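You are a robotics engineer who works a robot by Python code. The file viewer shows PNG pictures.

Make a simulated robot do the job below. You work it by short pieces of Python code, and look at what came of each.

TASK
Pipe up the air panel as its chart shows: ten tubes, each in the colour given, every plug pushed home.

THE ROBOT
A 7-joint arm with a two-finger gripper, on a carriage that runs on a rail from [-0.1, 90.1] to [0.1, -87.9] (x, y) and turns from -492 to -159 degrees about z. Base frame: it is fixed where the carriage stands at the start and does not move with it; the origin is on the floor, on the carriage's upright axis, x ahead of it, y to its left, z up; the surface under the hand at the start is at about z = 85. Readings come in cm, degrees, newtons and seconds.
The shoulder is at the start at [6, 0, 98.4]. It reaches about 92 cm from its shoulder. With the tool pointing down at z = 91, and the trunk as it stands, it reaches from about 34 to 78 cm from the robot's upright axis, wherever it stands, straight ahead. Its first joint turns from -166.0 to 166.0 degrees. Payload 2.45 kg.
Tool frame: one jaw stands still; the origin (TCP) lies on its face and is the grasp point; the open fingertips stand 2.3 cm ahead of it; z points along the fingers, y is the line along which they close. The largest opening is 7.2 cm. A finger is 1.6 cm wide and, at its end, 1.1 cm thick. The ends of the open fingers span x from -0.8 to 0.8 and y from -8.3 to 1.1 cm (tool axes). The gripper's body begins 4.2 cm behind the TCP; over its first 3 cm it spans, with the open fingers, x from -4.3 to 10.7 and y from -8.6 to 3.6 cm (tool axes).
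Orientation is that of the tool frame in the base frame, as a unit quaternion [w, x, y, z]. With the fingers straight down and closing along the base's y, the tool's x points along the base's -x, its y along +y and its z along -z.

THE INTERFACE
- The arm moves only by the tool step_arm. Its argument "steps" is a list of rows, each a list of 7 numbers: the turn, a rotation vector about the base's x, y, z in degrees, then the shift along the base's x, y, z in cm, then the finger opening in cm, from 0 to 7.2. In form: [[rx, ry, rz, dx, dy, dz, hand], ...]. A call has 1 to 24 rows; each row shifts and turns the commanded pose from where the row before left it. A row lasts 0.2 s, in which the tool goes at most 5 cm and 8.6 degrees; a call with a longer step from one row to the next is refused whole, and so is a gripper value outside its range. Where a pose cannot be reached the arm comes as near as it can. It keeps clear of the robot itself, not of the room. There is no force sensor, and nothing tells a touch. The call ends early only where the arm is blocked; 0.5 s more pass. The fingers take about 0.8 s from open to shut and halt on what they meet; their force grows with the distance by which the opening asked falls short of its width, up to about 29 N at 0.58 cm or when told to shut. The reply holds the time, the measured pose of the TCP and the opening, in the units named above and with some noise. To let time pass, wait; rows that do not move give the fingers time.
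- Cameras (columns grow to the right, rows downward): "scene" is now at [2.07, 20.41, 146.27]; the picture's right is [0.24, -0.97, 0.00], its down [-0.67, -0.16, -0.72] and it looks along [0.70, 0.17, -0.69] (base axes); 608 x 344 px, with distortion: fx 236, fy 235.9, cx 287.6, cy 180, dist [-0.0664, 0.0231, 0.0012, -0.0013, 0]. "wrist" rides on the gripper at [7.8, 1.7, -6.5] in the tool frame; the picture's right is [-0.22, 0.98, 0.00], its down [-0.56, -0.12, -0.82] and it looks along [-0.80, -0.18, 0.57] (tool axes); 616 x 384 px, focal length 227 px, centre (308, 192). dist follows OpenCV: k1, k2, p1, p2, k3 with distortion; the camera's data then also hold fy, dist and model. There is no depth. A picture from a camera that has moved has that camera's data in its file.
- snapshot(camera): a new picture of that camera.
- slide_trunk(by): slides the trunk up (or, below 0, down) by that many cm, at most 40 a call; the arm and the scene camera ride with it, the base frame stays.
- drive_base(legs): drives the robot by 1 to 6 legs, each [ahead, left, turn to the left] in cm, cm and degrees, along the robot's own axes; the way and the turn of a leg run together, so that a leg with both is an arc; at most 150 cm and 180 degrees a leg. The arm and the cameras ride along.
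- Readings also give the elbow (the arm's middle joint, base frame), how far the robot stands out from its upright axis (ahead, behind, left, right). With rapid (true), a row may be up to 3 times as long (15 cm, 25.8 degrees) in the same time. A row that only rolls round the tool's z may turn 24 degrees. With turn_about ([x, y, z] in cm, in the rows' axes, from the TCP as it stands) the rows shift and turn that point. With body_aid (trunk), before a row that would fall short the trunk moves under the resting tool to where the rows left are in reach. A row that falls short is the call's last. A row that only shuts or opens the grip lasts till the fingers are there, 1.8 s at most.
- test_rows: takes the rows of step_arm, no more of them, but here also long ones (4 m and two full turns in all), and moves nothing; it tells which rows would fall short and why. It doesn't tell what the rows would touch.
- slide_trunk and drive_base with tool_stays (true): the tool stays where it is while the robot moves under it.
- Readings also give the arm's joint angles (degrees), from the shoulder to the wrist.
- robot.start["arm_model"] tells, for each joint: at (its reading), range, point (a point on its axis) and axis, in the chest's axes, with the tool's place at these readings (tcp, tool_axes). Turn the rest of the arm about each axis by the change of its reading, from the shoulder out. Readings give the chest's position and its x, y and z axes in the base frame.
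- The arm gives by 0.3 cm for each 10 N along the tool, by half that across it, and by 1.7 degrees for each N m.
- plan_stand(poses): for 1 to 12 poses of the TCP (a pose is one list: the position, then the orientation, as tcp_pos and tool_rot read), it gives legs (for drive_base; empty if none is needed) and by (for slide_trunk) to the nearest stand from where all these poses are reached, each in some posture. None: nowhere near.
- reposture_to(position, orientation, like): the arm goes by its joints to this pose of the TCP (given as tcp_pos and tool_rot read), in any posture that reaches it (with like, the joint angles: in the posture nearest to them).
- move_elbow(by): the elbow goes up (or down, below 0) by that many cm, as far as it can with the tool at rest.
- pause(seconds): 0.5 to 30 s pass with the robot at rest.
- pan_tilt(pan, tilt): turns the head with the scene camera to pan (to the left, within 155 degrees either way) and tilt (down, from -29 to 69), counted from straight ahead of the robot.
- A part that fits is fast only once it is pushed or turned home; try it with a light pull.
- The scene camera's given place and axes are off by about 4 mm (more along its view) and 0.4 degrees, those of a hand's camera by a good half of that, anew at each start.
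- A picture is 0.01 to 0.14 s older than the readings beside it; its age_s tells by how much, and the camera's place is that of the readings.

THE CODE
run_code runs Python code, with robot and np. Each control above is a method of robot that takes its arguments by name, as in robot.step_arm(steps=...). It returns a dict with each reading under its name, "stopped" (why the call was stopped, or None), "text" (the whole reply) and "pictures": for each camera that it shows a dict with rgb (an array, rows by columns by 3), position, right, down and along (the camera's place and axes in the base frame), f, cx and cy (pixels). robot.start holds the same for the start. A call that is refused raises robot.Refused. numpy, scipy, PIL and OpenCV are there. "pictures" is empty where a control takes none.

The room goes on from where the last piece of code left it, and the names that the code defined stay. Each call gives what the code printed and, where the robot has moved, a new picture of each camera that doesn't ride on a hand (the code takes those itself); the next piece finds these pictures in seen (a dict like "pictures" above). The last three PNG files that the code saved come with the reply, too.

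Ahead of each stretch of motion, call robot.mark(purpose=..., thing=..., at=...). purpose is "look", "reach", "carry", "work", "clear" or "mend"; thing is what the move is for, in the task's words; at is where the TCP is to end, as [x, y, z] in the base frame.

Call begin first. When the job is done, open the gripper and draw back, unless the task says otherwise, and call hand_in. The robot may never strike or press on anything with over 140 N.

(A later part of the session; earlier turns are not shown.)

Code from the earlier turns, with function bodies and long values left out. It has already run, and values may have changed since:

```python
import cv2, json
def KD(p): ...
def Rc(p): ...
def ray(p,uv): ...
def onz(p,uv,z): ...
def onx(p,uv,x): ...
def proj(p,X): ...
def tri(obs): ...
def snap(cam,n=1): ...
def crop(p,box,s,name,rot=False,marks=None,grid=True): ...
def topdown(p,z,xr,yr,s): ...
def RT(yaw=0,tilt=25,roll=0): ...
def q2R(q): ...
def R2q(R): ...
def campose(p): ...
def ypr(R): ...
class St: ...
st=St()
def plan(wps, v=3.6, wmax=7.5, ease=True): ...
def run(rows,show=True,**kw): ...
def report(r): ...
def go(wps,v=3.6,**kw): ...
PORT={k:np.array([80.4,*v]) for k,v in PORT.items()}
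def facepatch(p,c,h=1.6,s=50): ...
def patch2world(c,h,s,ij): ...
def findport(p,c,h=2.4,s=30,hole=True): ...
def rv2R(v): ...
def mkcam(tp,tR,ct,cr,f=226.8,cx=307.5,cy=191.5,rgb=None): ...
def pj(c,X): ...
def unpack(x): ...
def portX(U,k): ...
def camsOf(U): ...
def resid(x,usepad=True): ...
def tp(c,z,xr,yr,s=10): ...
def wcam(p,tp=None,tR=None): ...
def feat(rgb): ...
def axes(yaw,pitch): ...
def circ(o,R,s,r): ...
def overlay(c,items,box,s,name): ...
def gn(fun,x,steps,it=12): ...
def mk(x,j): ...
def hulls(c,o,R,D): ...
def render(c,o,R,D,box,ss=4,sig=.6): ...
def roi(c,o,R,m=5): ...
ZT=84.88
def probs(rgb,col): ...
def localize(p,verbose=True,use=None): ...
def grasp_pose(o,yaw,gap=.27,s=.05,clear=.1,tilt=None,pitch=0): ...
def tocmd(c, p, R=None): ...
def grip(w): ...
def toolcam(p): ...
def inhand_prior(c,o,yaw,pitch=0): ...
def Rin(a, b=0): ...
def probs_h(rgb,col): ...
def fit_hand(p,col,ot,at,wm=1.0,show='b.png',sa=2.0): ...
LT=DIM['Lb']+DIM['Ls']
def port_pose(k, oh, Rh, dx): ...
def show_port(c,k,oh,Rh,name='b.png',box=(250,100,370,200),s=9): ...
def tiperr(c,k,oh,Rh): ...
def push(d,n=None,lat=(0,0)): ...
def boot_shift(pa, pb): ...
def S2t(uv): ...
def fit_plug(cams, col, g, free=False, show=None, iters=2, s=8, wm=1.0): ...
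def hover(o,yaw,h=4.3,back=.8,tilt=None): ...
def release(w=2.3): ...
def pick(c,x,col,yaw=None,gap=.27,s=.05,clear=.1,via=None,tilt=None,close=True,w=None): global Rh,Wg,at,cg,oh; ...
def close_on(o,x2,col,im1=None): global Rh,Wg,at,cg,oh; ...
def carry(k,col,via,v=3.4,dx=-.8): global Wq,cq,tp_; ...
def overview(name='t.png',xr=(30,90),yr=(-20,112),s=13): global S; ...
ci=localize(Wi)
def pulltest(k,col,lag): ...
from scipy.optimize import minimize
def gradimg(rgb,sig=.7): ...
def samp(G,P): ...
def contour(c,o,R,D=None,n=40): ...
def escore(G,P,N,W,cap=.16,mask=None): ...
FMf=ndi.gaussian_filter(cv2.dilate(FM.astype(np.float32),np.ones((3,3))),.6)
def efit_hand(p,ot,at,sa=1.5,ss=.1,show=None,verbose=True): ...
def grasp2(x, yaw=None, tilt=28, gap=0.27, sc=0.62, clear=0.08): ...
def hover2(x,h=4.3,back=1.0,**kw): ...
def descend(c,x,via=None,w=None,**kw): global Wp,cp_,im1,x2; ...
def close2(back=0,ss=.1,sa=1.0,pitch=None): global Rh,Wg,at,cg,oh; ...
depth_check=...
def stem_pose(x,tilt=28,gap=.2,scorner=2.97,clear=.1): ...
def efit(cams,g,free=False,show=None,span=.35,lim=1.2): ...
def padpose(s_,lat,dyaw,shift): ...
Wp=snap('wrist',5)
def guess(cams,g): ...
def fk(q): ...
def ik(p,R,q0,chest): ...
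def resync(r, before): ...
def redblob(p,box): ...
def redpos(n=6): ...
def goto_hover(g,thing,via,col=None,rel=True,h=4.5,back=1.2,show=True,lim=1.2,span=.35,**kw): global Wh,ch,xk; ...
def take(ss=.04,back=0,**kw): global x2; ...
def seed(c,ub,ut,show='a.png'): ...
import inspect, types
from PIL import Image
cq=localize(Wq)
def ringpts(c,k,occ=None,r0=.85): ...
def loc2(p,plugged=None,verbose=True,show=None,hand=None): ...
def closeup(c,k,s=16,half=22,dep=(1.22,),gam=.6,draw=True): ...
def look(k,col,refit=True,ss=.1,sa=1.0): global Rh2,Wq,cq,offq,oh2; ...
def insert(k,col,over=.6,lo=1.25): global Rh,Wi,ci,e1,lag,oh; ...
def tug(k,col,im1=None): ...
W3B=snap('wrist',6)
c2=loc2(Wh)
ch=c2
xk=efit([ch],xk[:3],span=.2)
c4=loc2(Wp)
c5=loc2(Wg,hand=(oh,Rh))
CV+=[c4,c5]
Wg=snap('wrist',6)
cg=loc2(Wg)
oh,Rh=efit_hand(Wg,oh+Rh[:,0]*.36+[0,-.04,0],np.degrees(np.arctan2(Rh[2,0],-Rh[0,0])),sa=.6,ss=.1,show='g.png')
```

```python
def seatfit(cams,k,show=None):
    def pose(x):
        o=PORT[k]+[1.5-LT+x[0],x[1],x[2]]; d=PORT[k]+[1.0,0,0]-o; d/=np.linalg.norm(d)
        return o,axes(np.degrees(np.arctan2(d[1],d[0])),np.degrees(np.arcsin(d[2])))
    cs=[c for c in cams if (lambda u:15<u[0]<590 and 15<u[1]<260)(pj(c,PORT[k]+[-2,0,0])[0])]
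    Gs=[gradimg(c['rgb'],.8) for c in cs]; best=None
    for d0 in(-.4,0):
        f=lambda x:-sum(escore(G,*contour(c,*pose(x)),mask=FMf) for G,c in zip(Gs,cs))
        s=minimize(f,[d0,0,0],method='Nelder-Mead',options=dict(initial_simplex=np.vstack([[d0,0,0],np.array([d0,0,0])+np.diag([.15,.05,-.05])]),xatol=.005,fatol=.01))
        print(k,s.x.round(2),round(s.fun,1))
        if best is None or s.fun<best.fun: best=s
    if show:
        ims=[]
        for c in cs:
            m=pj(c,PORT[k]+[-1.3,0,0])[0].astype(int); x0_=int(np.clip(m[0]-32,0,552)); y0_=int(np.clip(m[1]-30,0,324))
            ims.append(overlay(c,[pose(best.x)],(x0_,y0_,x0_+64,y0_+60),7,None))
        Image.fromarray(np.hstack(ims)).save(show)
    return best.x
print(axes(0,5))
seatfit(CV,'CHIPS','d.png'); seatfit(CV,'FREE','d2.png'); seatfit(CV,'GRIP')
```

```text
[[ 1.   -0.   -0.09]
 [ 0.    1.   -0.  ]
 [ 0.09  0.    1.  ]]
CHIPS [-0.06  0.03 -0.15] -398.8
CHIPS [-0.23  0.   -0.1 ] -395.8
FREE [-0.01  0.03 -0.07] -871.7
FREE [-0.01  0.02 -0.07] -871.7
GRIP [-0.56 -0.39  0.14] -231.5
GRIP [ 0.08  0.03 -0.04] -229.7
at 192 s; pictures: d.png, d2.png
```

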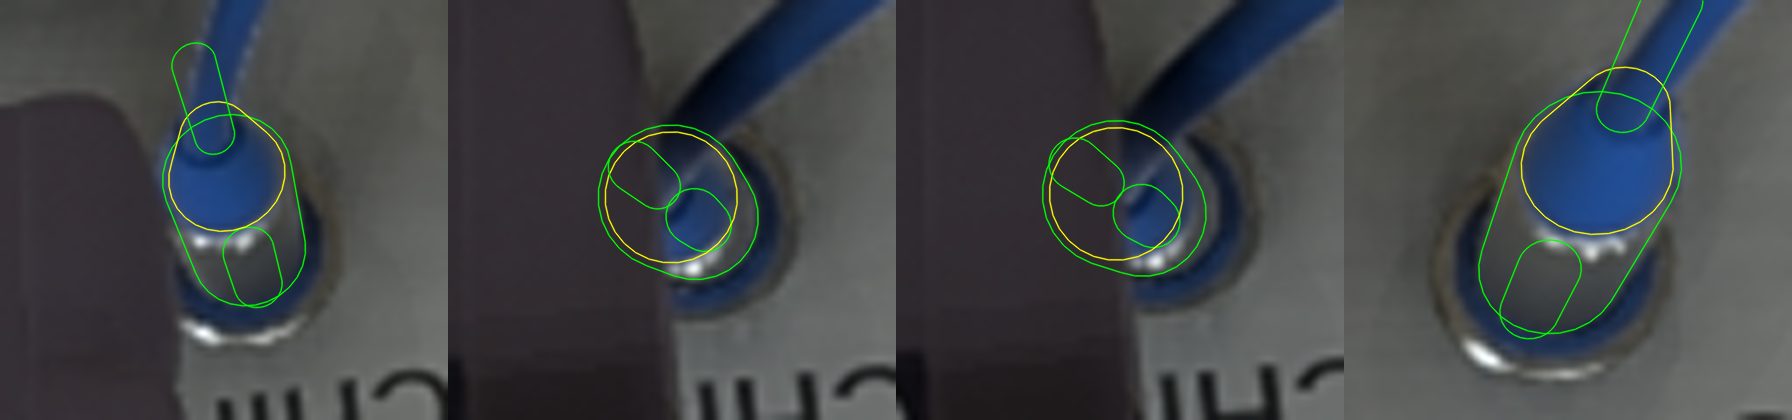

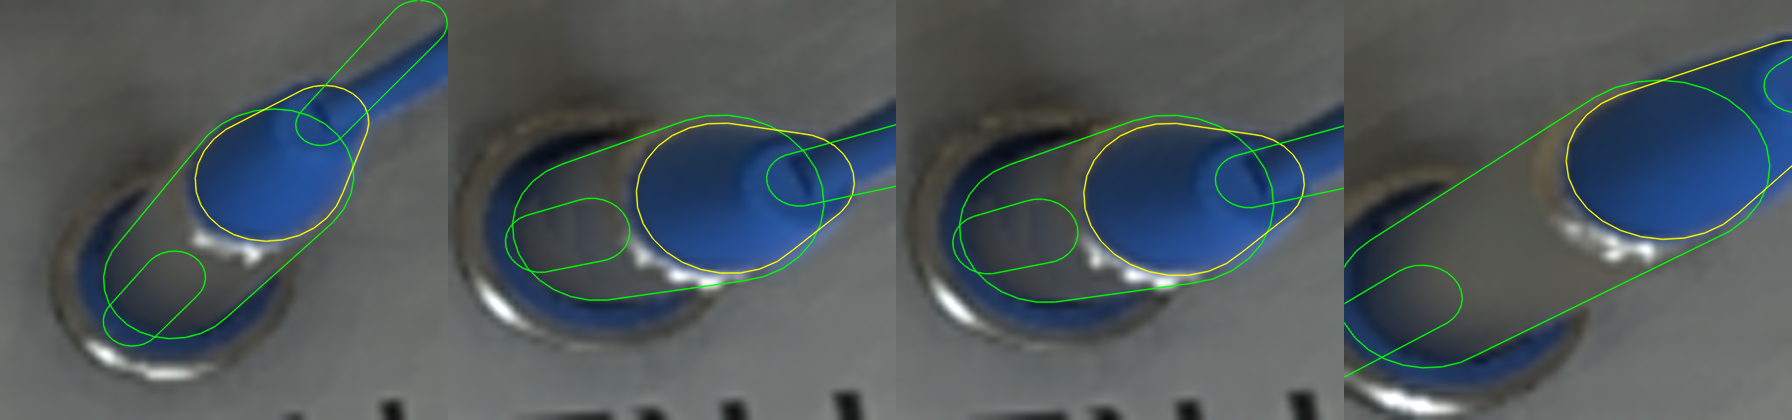

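```python
print(insert('PROBE','black'))
```

```text
tip-port [-1.06  0.03  0.06] yaw,pitch [-0.08  0.27]
tip-port [ 1.37 -0.01  0.02] yaw,pitch [-0.34 -0.92]
ehand [ 0.06 -0.02 -0.08 -1.19 -0.35] -113.5 o [ 0.82 -0.73  1.83] tip [-2.36 -0.75  3.34]
lag 0.69 tilt change -1.19 slip -0.06 n ports 2
tip-port [ 1.35 -0.01  0.04] yaw,pitch [-0.18  0.27]
HOME
True
at 194 s; pictures: scene, i.png
```

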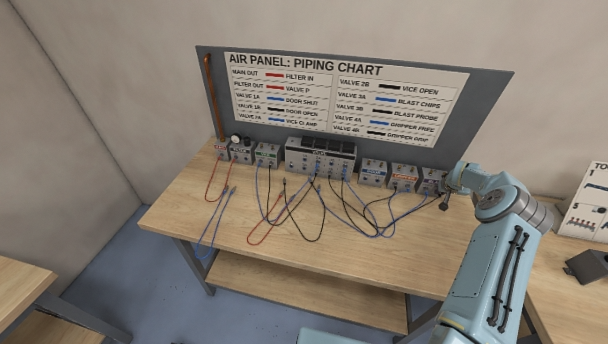

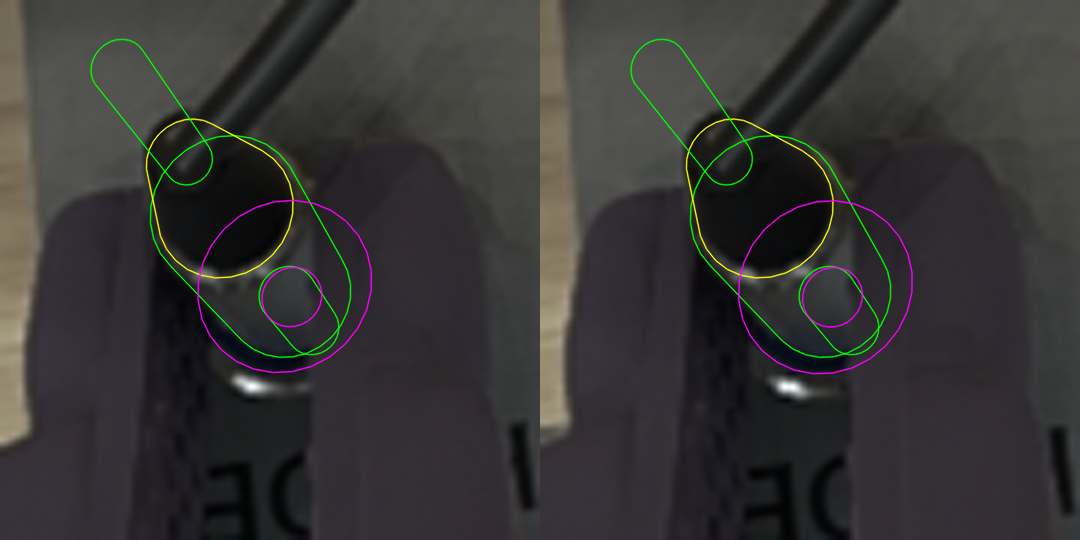

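```python
CV.append(ci)
w=release()
robot.mark(purpose='reach',thing='next tube plug (side picture of BLAST plugs on the way)',at=[73,14,95.5])
go(w+[(np.array([73,14,95.5]),None,None)])
W_=snap('wrist',8); c2=loc2(W_,show='a.png'); CV.append(c2)
depth_check(c2,['PROBE','CHIPS','FREE'])
seatfit(CV,'CHIPS'); seatfit([c2],'PROBE')
overview('t.png',(38,84),(20,100),14)
```

```text
t 196.9 cmd [73.  14.  95.5] [ 0.15 26.56  0.  ] | read-cmd [-0.18 -0.09  0.02] cam-cmd [-0.05 -0.02 -0.03] [-0.22  0.14 -0.17] w 2.22
loc2 {'DOPEN': 45, 'SHUT': 45} d [ 0.02  0.04 -0.03 -0.01  0.    0.   -0.01] rms 0.007421613885881417 | act-cmd [-0.03  0.02 -0.06]
PROBE depth vs home 0.1
CHIPS depth vs home 0.08
FREE depth vs home -0.26
CHIPS [ 0.02  0.05 -0.16] -779.6
CHIPS [-0.1   0.02 -0.12] -776.9
PROBE [-0.36  0.48  0.13] -121.9
PROBE [ 0.19 -0.05 -0.11] -129.6
at 197 s; pictures: scene, a.png, d.png, t.png
```

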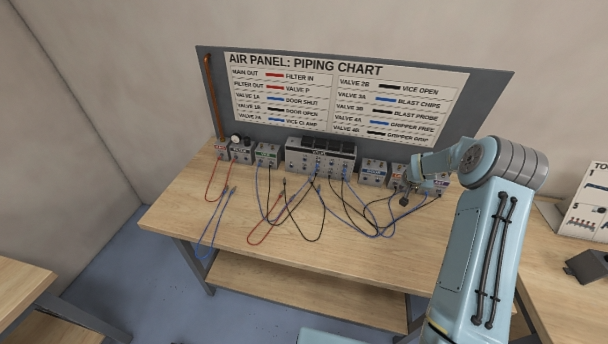

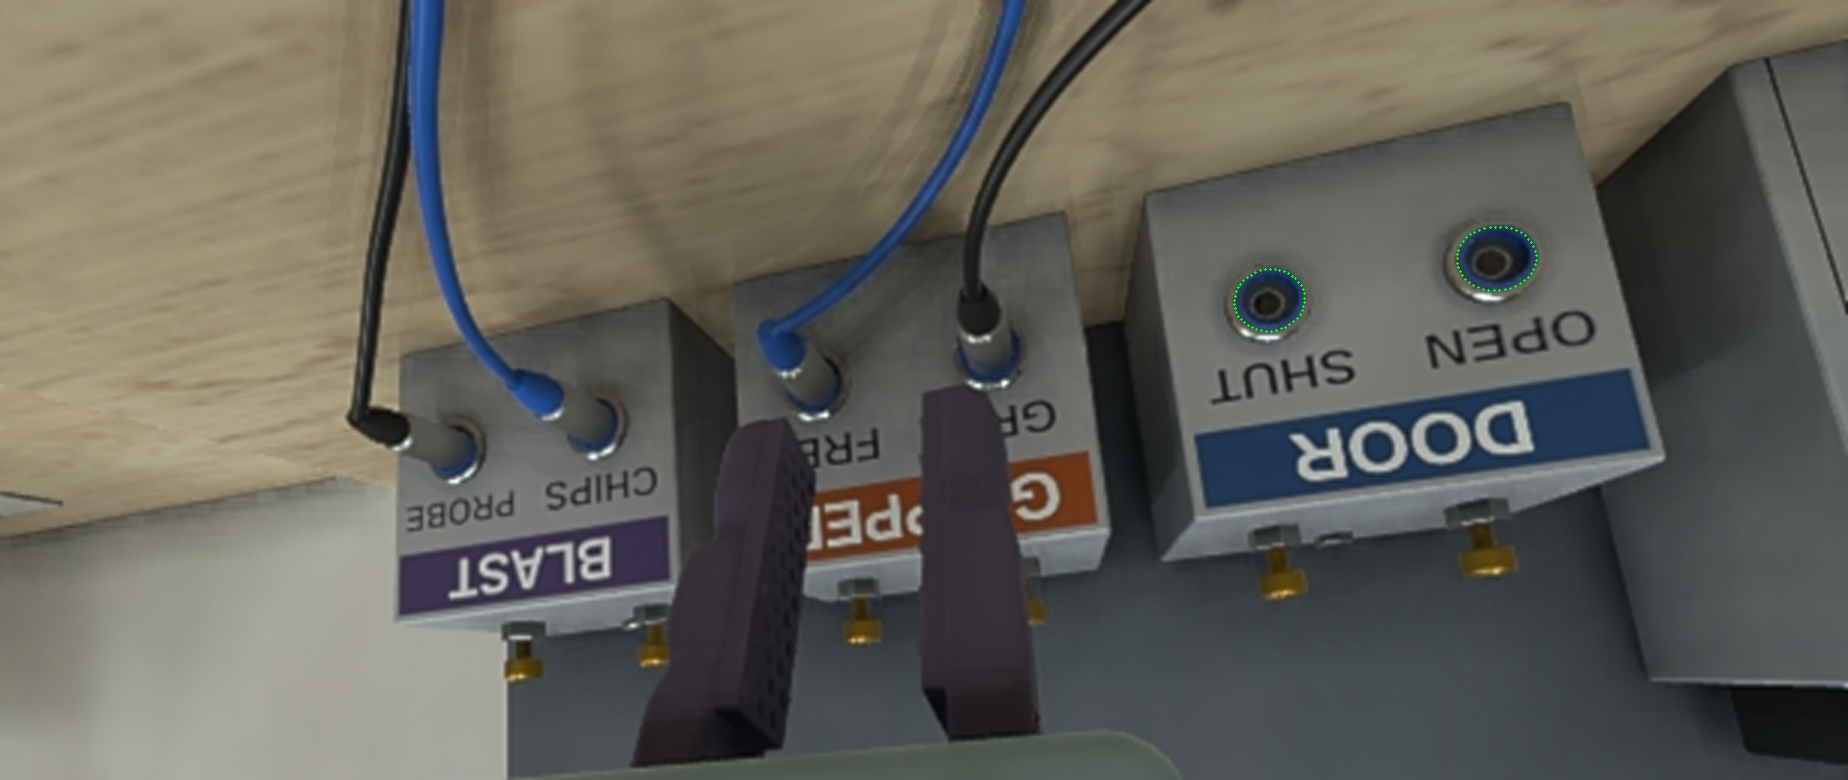

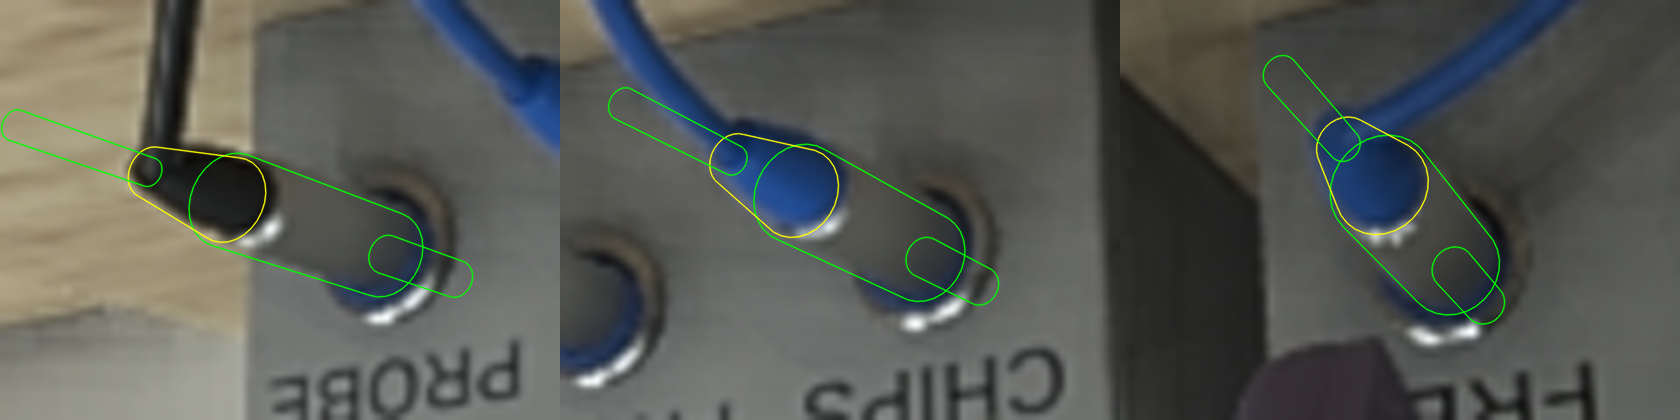

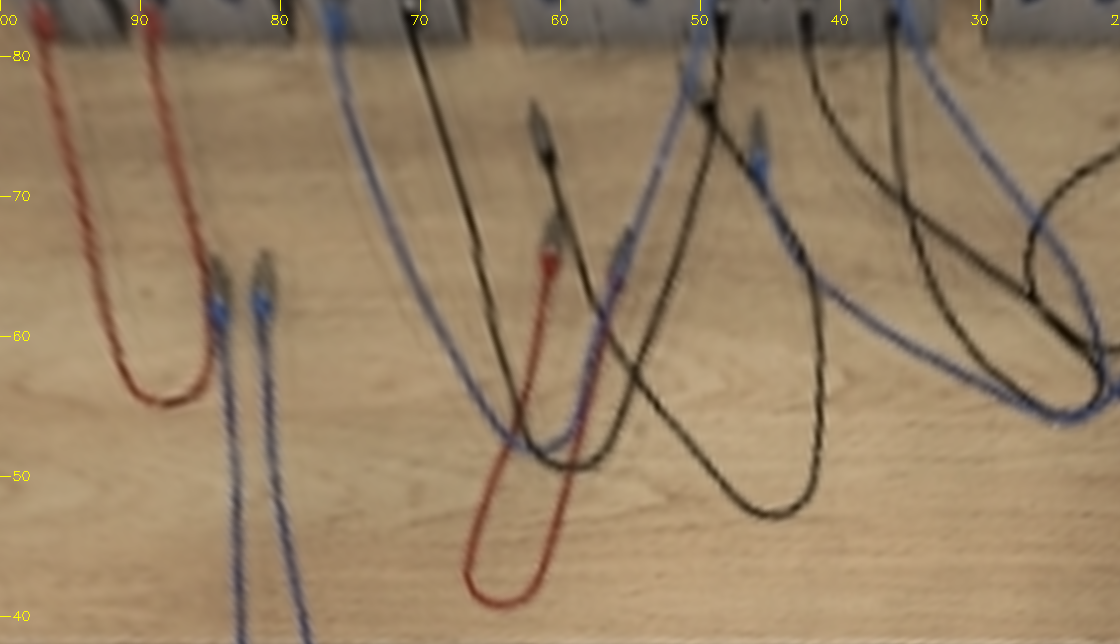

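```python
Image.fromarray(W3B['rgb']).resize((1848,1152),Image.BICUBIC).crop((0,0,1848,800)).save('a.png')
overview('t.png',(44,82),(32,66),30)
r=robot.plan_stand(poses=[list(np.r_[p_,R2q(RT(y_,t_))]) for p_,y_,t_ in [((59,42,87.3),0,15),((50,46,89),0,15),((79,28,90.7),0,28),((79,43.3,95.7),0,28),((72.6,61.5,87.3),15,28)]]); print(r['text'])
```

```text
legs: [[0.17, 15.34, 0.0]]
by: 0.0
at 197 s; pictures: scene, a.png, t.png
```

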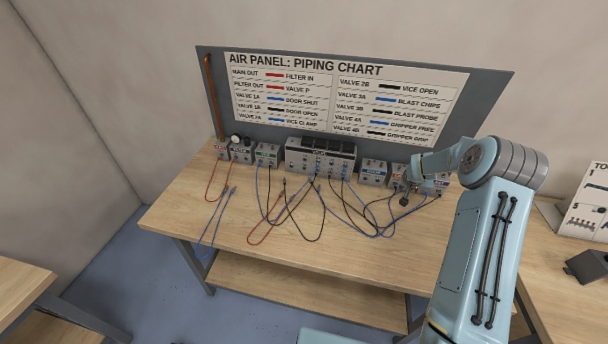

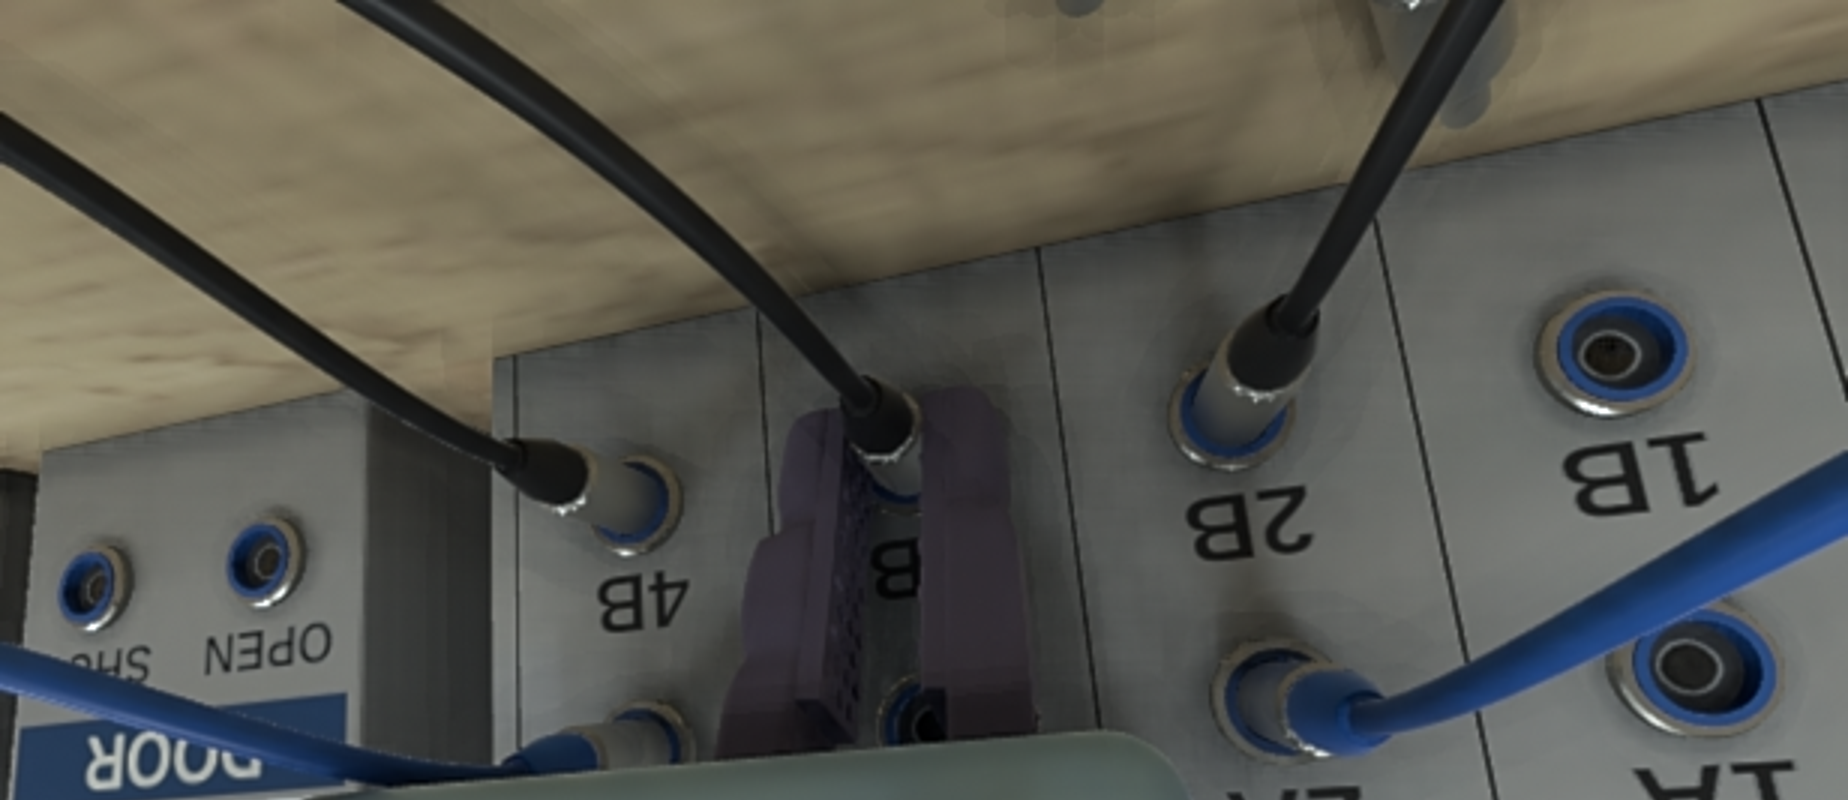

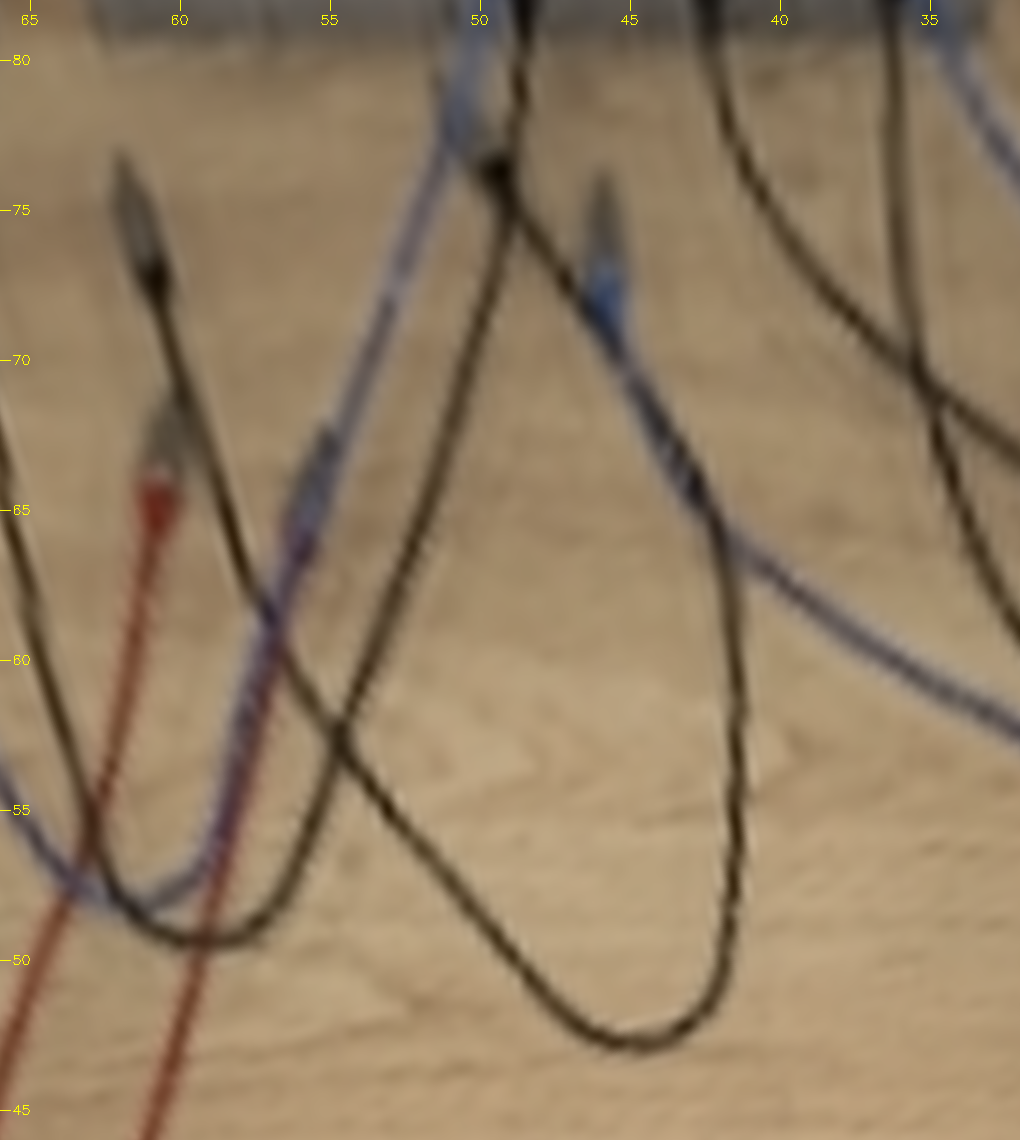

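```python
P_=[((59,42,87.3),0,15),((79.5,22.8,90.7),0,27),((79.5,82.9,90.7),0,27),((79.5,43.3,95.7),0,28),((62,85,87.3),0,28)]
r=robot.plan_stand(poses=[list(np.r_[p_,R2q(RT(y_,t_))]) for p_,y_,t_ in P_]); print(r['text'])
r=robot.plan_stand(poses=[list(np.r_[p_,R2q(RT(y_,t_))]) for p_,y_,t_ in P_[2:3]]); print(r['text'])
print({k:v for k,v in robot.snapshot(camera='wrist').items() if k not in('pictures','text')})
```

```text
legs: None
by: None
legs: [[0.51, 53.17, 0.0]]
by: 0.0
{'stopped': None, 'taken': ''}
at 197 s; pictures: scene
```

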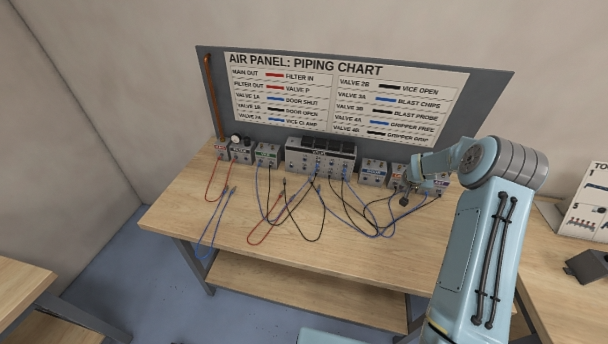

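```python
robot.mark(purpose='reach',thing='black tube lying across the blue plug',at=[58,42,87.3])
go([(np.array([60,17.5,97.5]),RT(0,28),None)])
r=robot.drive_base(legs=[[0,24.5,0]]); resync(r,None)
Wh=snap('wrist',6); ch=loc2(Wh); Image.fromarray(Wh['rgb']).resize((1848,1152),Image.BICUBIC).crop((0,0,1848,800)).save('a.png')
overview('t.png',(44,82),(32,66),30)
```

```text
t 198.7 cmd [60.  17.5 97.5] [ 0. 28. -0.] | read-cmd [-0.06 -0.04 -0.17] cam-cmd [ 0.03 -0.02 -0.07] [-0.09  0.09  0.25] w 2.22
200.7 base [0.13, 45.35, 0.8] cmd [60.01 41.77 97.46] [-0.13 27.93  0.14] stopped None
loc2 {'P': 45, '1B': 33, '1A': 45, '3A': 21, 'DOPEN': 24, 'SHUT': 38} d [-0.06  0.02  0.    0.03 -0.02  0.07  0.  ] rms 0.019345053027676397 | act-cmd [-0.06 -0.05 -0.22]
at 201 s; pictures: scene, a.png, t.png
```

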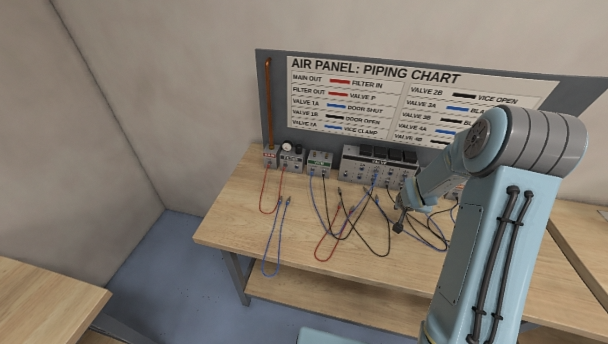

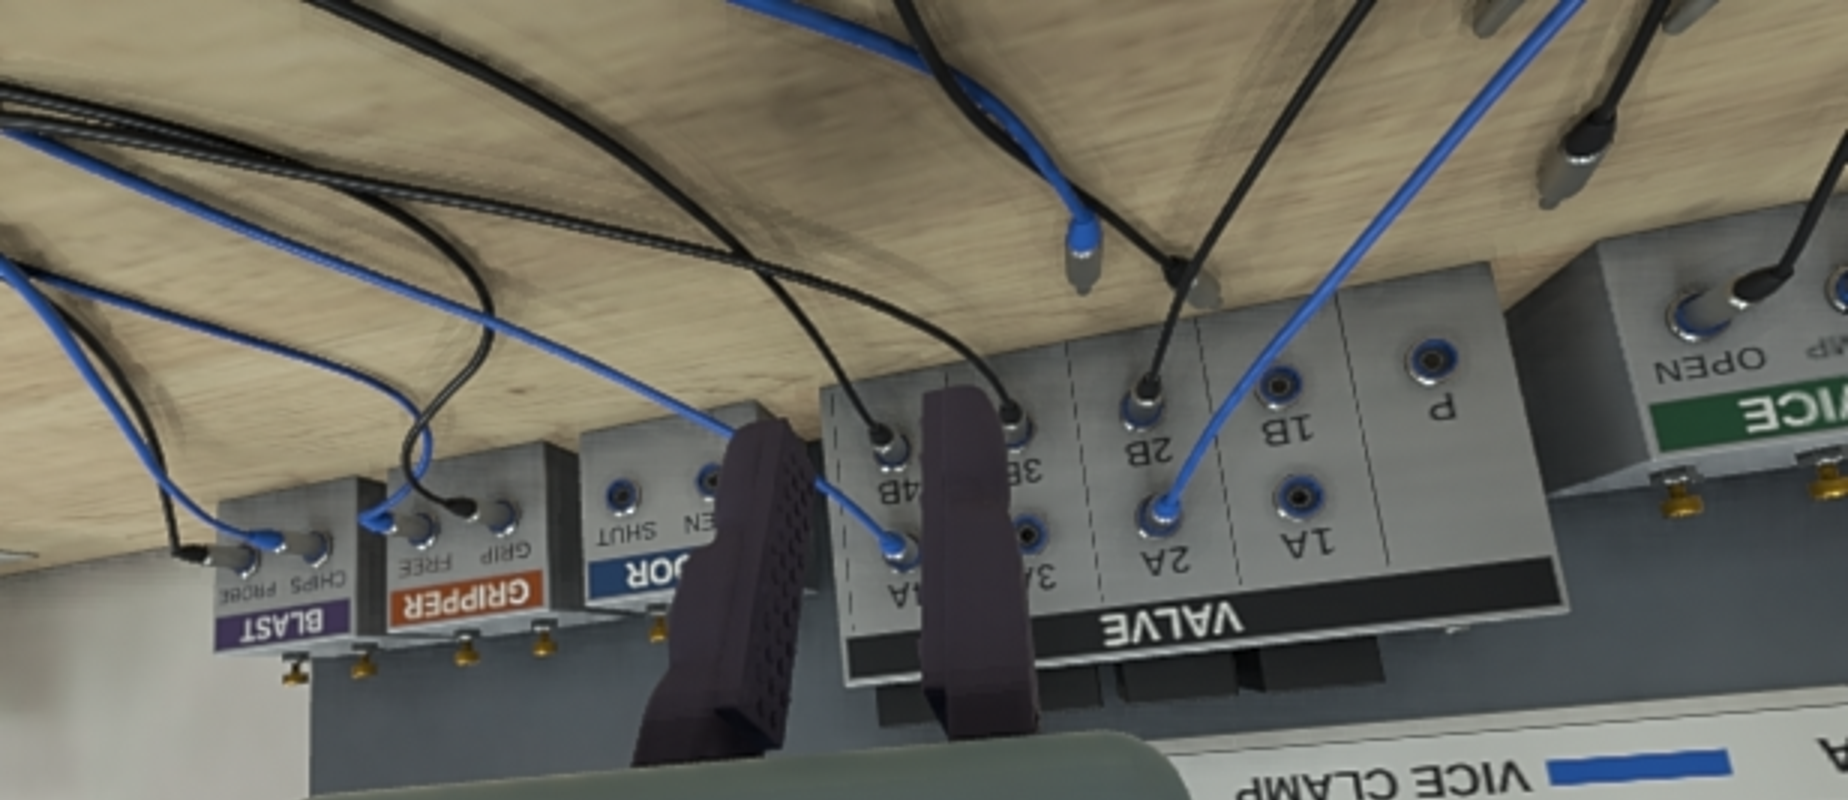

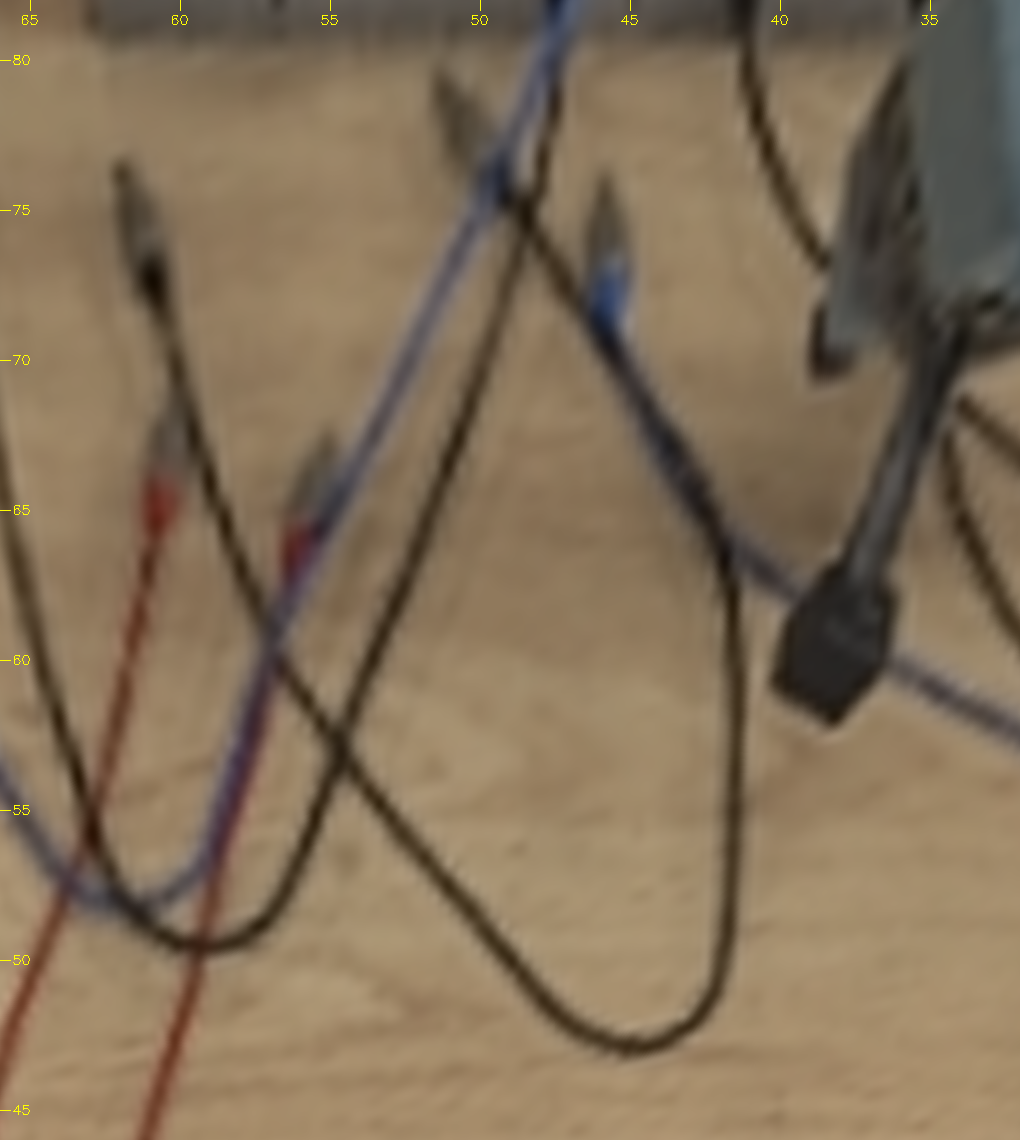

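```python
for uv in [(903,2),(940,75),(1000,140),(1050,175),(1110,215),(1170,262)]:
    print(uv,onz(ch,np.array(uv)/3-.33,ZT+.2))
xb=efit([ch],[72.5,45.8,3]); xkb=efit([ch],[76.6,49.6,35]); xka=efit([ch],[73,60.8,15])
robot.mark(purpose='mend',thing='black tube caught round the blue one: pinch it',at=[58.5,42,87.4])
go([(np.array([57.3,42.2,91.2]),RT(0,12),None)])
Wh=snap('wrist',6); ch=loc2(Wh); 
im=cv2.resize(Wh['rgb'][:270],None,fx=3,fy=3,interpolation=cv2.INTER_CUBIC)
for x in range(56,64,1):
    for y in (40,41,42,43):
        q=(pj(ch,[x,y,ZT+.18])[0]+.5)*3; cv2.circle(im,tuple(q.astype(int)),2,(0,255,0) if y!=41 else (255,0,255),-1)
    cv2.putText(im,str(x),tuple((q+[8,4]).astype(int)),0,.5,(0,255,0))
Image.fromarray(im).save('a.png')
```

```text
(903, 2) [62.78 41.87 85.08]
(940, 75) [64.83 42.33 85.08]
(1000, 140) [67.43 43.57 85.08]
(1050, 175) [69.32 44.92 85.08]
(1110, 215) [71.96 46.87 85.08]
(1170, 262) [75.74 49.37 85.08]
efit [72.12 45.95  1.73 85.48  0.  ] -99.4
efit [76.   49.76 32.11 85.48  0.  ] -51.1
efit [72.75 61.16 16.8  85.48  0.  ] -108.2
t 202.0 cmd [57.3 42.2 91.2] [ 0. 12. -0.] | read-cmd [-0.12  0.12 -0.2 ] cam-cmd [ 0.06  0.14 -0.24] [-0.24 -0.16  0.2 ] w 2.22
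loc2 {'P': 44, '1B': 33, '1A': 45} d [-0.01  0.05  0.06  0.01 -0.02  0.   -0.  ] rms 0.02129704022698586 | act-cmd [ 0.05  0.19 -0.18]
at 202 s; pictures: scene, a.png
```

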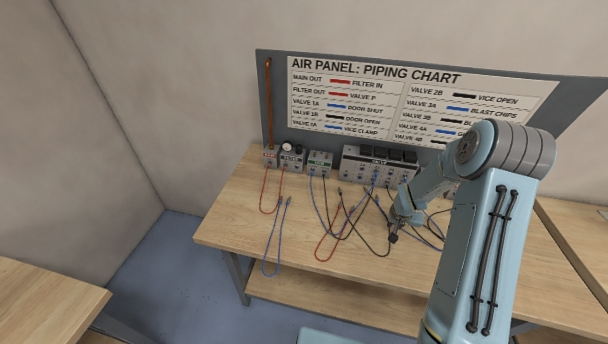

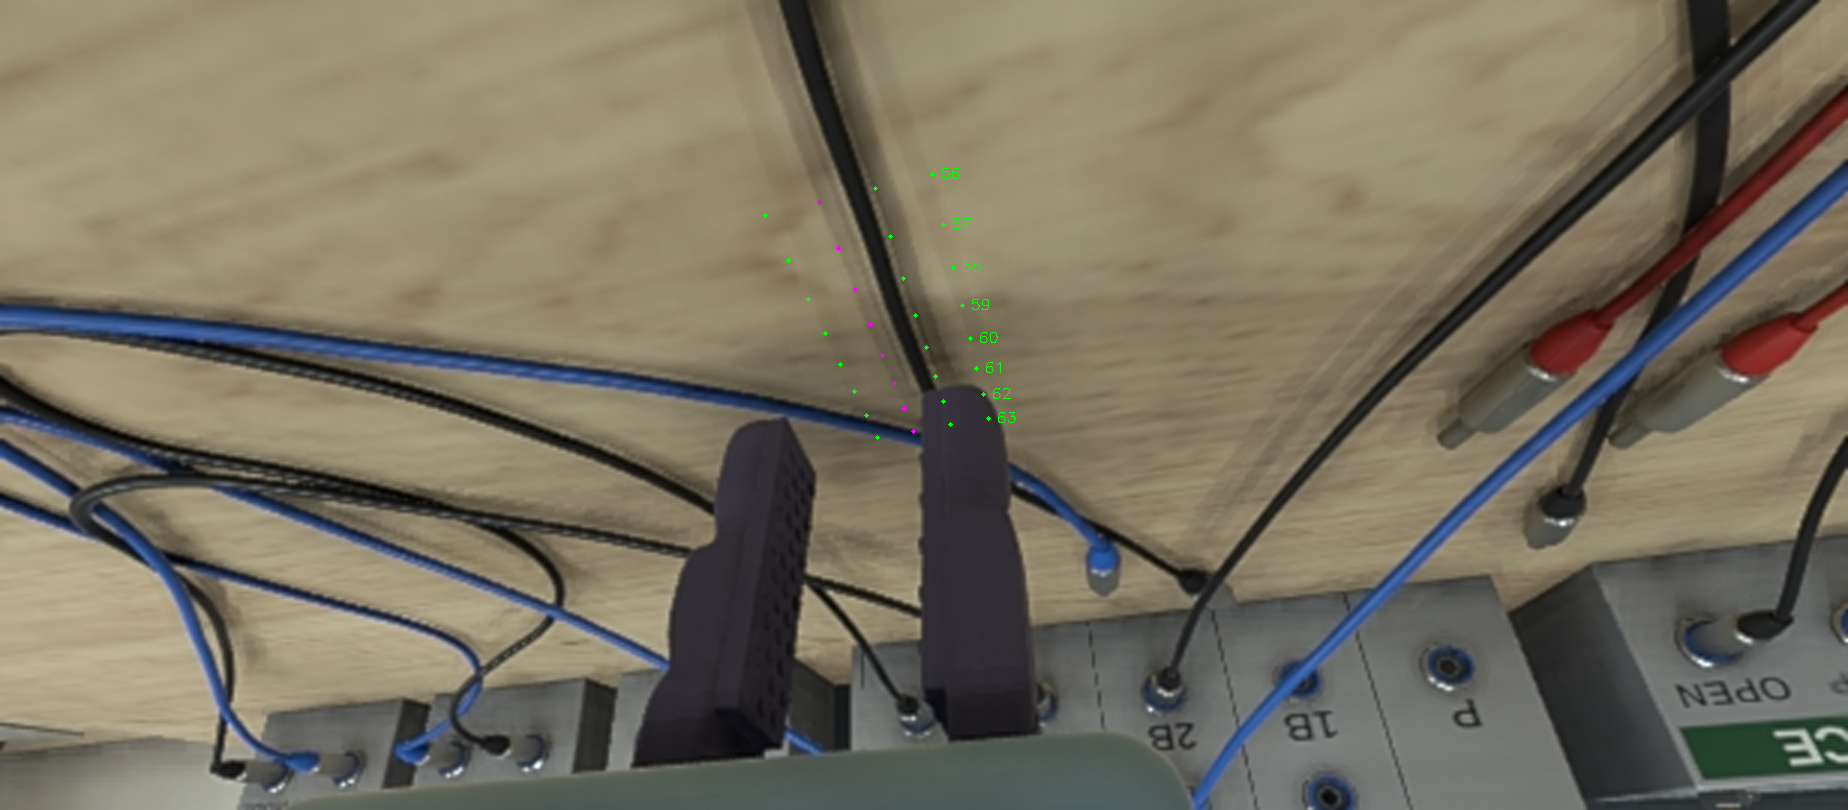

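```python
gp=np.array([58.6,42.25,ZT+.08+2.3*np.cos(np.radians(12))+.75*np.sin(np.radians(12))]); cp,cR=tocmd(ch,gp,RT(0,12))
go([(cp+[-.2,0,1.8],cR,None),(cp,cR,None)],v=1.8)
r=grip(0)
W_=snap('wrist',4); im1=cv2.resize(W_['rgb'][60:220,220:420],None,fx=4,fy=4,interpolation=cv2.INTER_CUBIC)
Image.fromarray(im1).save('g.png')
if r['width']>.12:
    robot.mark(purpose='mend',thing='black tube: draw its plug out from under 2B',at=[52,44,91.5])
    go([(st.p+[-1.5,.8,2.2],None,None),(st.p+[-6.5,2.0,4.5],None,None)],v=1.6)
    Wh=snap('wrist',5); Image.fromarray(cv2.resize(Wh['rgb'][30:260,150:500],None,fx=4,fy=4,interpolation=cv2.INTER_CUBIC)).save('a.png')
    overview('t.png',(40,82),(28,66),24)
```

```text
t 203.0 cmd [58.55 42.06 87.54] [ 0.23 12.14 -0.21] | read-cmd [-0.15  0.04 -0.1 ] cam-cmd [-0.06  0.13  0.  ] [ 0.06 -0.05 -0.06] w 2.22
t 203.6 cmd [58.55 42.06 87.54] [ 0.23 12.14 -0.21] | read-cmd [-0.15  0.04 -0.1 ] cam-cmd [-0.06  0.13 -0.01] [ 0.05 -0.04 -0.09] w 0.28
t 205.6 cmd [52.05 44.06 92.04] [ 0.23 12.14 -0.21] | read-cmd [-0.12  0.15 -0.1 ] cam-cmd [ 0.1   0.11 -0.01] [ 0.26 -0.09 -0.1 ] w 0.28
at 207 s; pictures: scene, g.png, a.png, t.png
```

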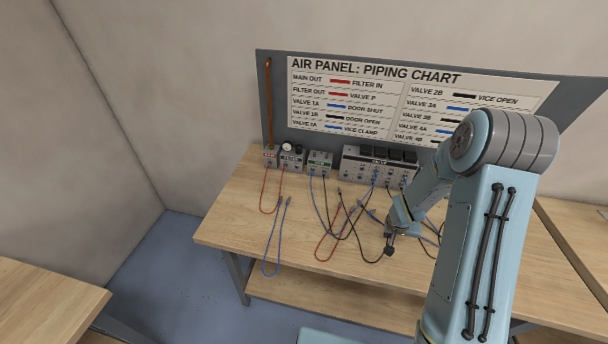

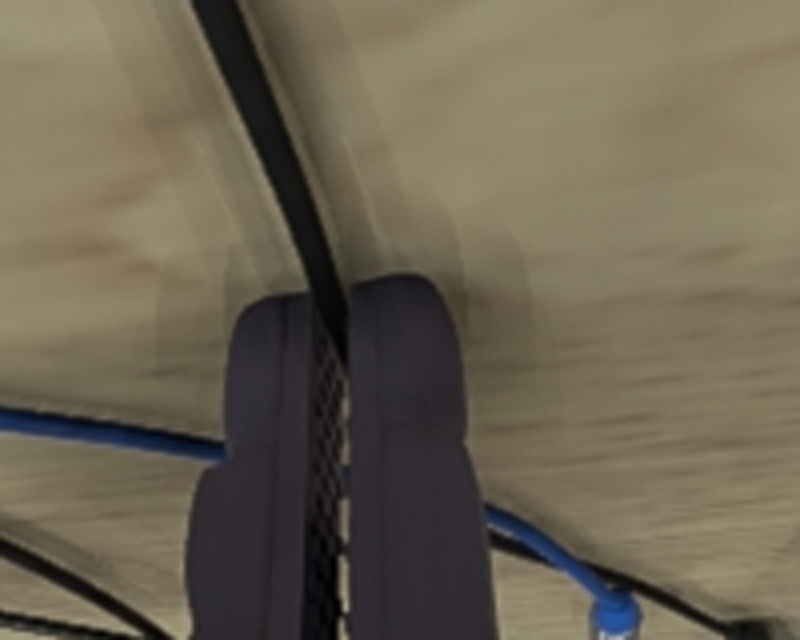

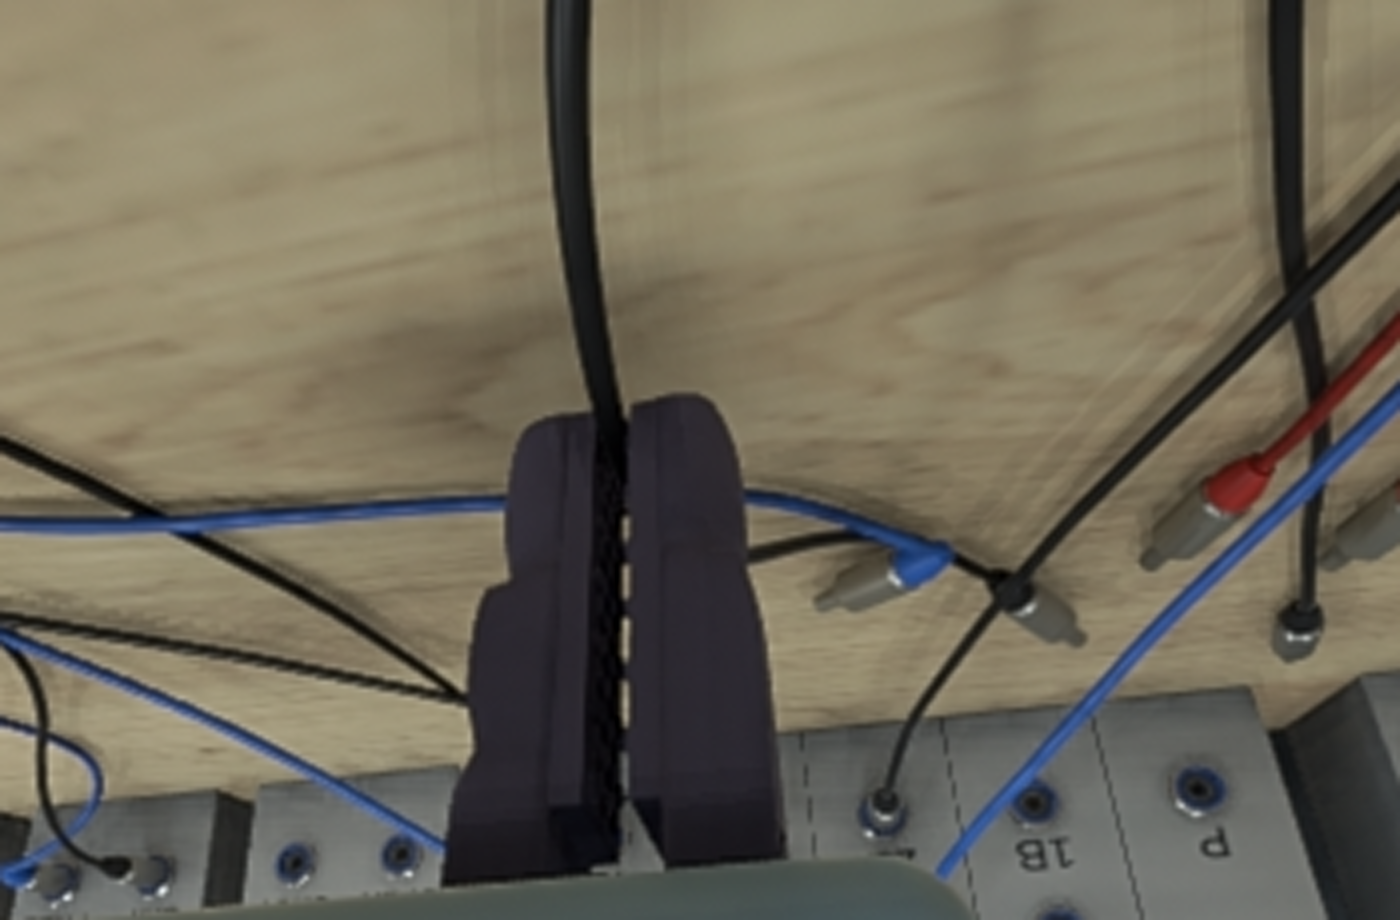

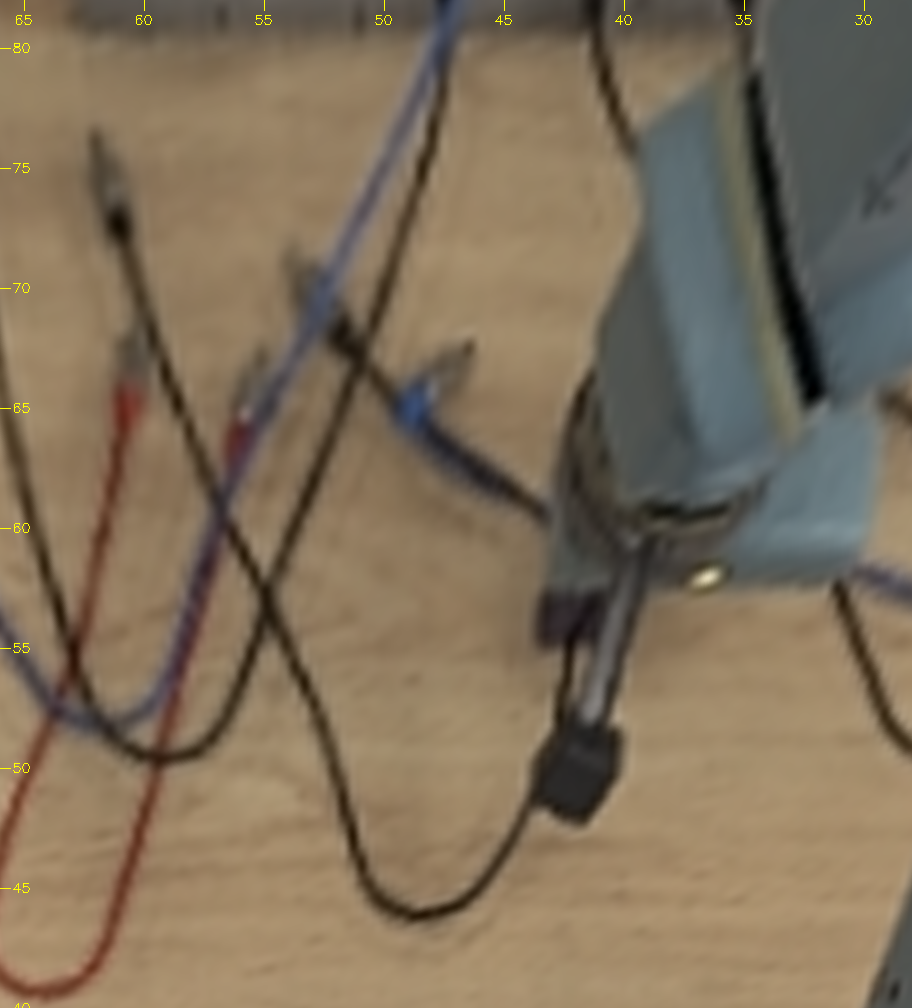

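```python
robot.mark(purpose='mend',thing='black tube: lay its plug in the open',at=[52,36.5,87.6])
go([(st.p+[0,-5,-.8],None,None),(st.p+[0,-8,-3.0],None,None)],v=1.6)
Wh=snap('wrist',5); ch=loc2(Wh); Image.fromarray(cv2.resize(Wh['rgb'][30:260,150:500],None,fx=4,fy=4,interpolation=cv2.INTER_CUBIC)).save('a.png')
overview('t.png',(40,82),(24,62),24)
```

```text
t 209.1 cmd [52.05 36.06 89.04] [ 0.23 12.14 -0.21] | read-cmd [-0.15  0.05 -0.14] cam-cmd [-0.08  0.18 -0.24] [ 0.12 -0.05 -0.06] w 0.28
loc2 {'P': 42, '1B': 40, '1A': 45} d [ 0.07 -0.04 -0.01  0.02  0.01 -0.01 -0.  ] rms 0.018204615759452532 | act-cmd [-0.02  0.15 -0.24]
at 211 s; pictures: scene, a.png, t.png
```

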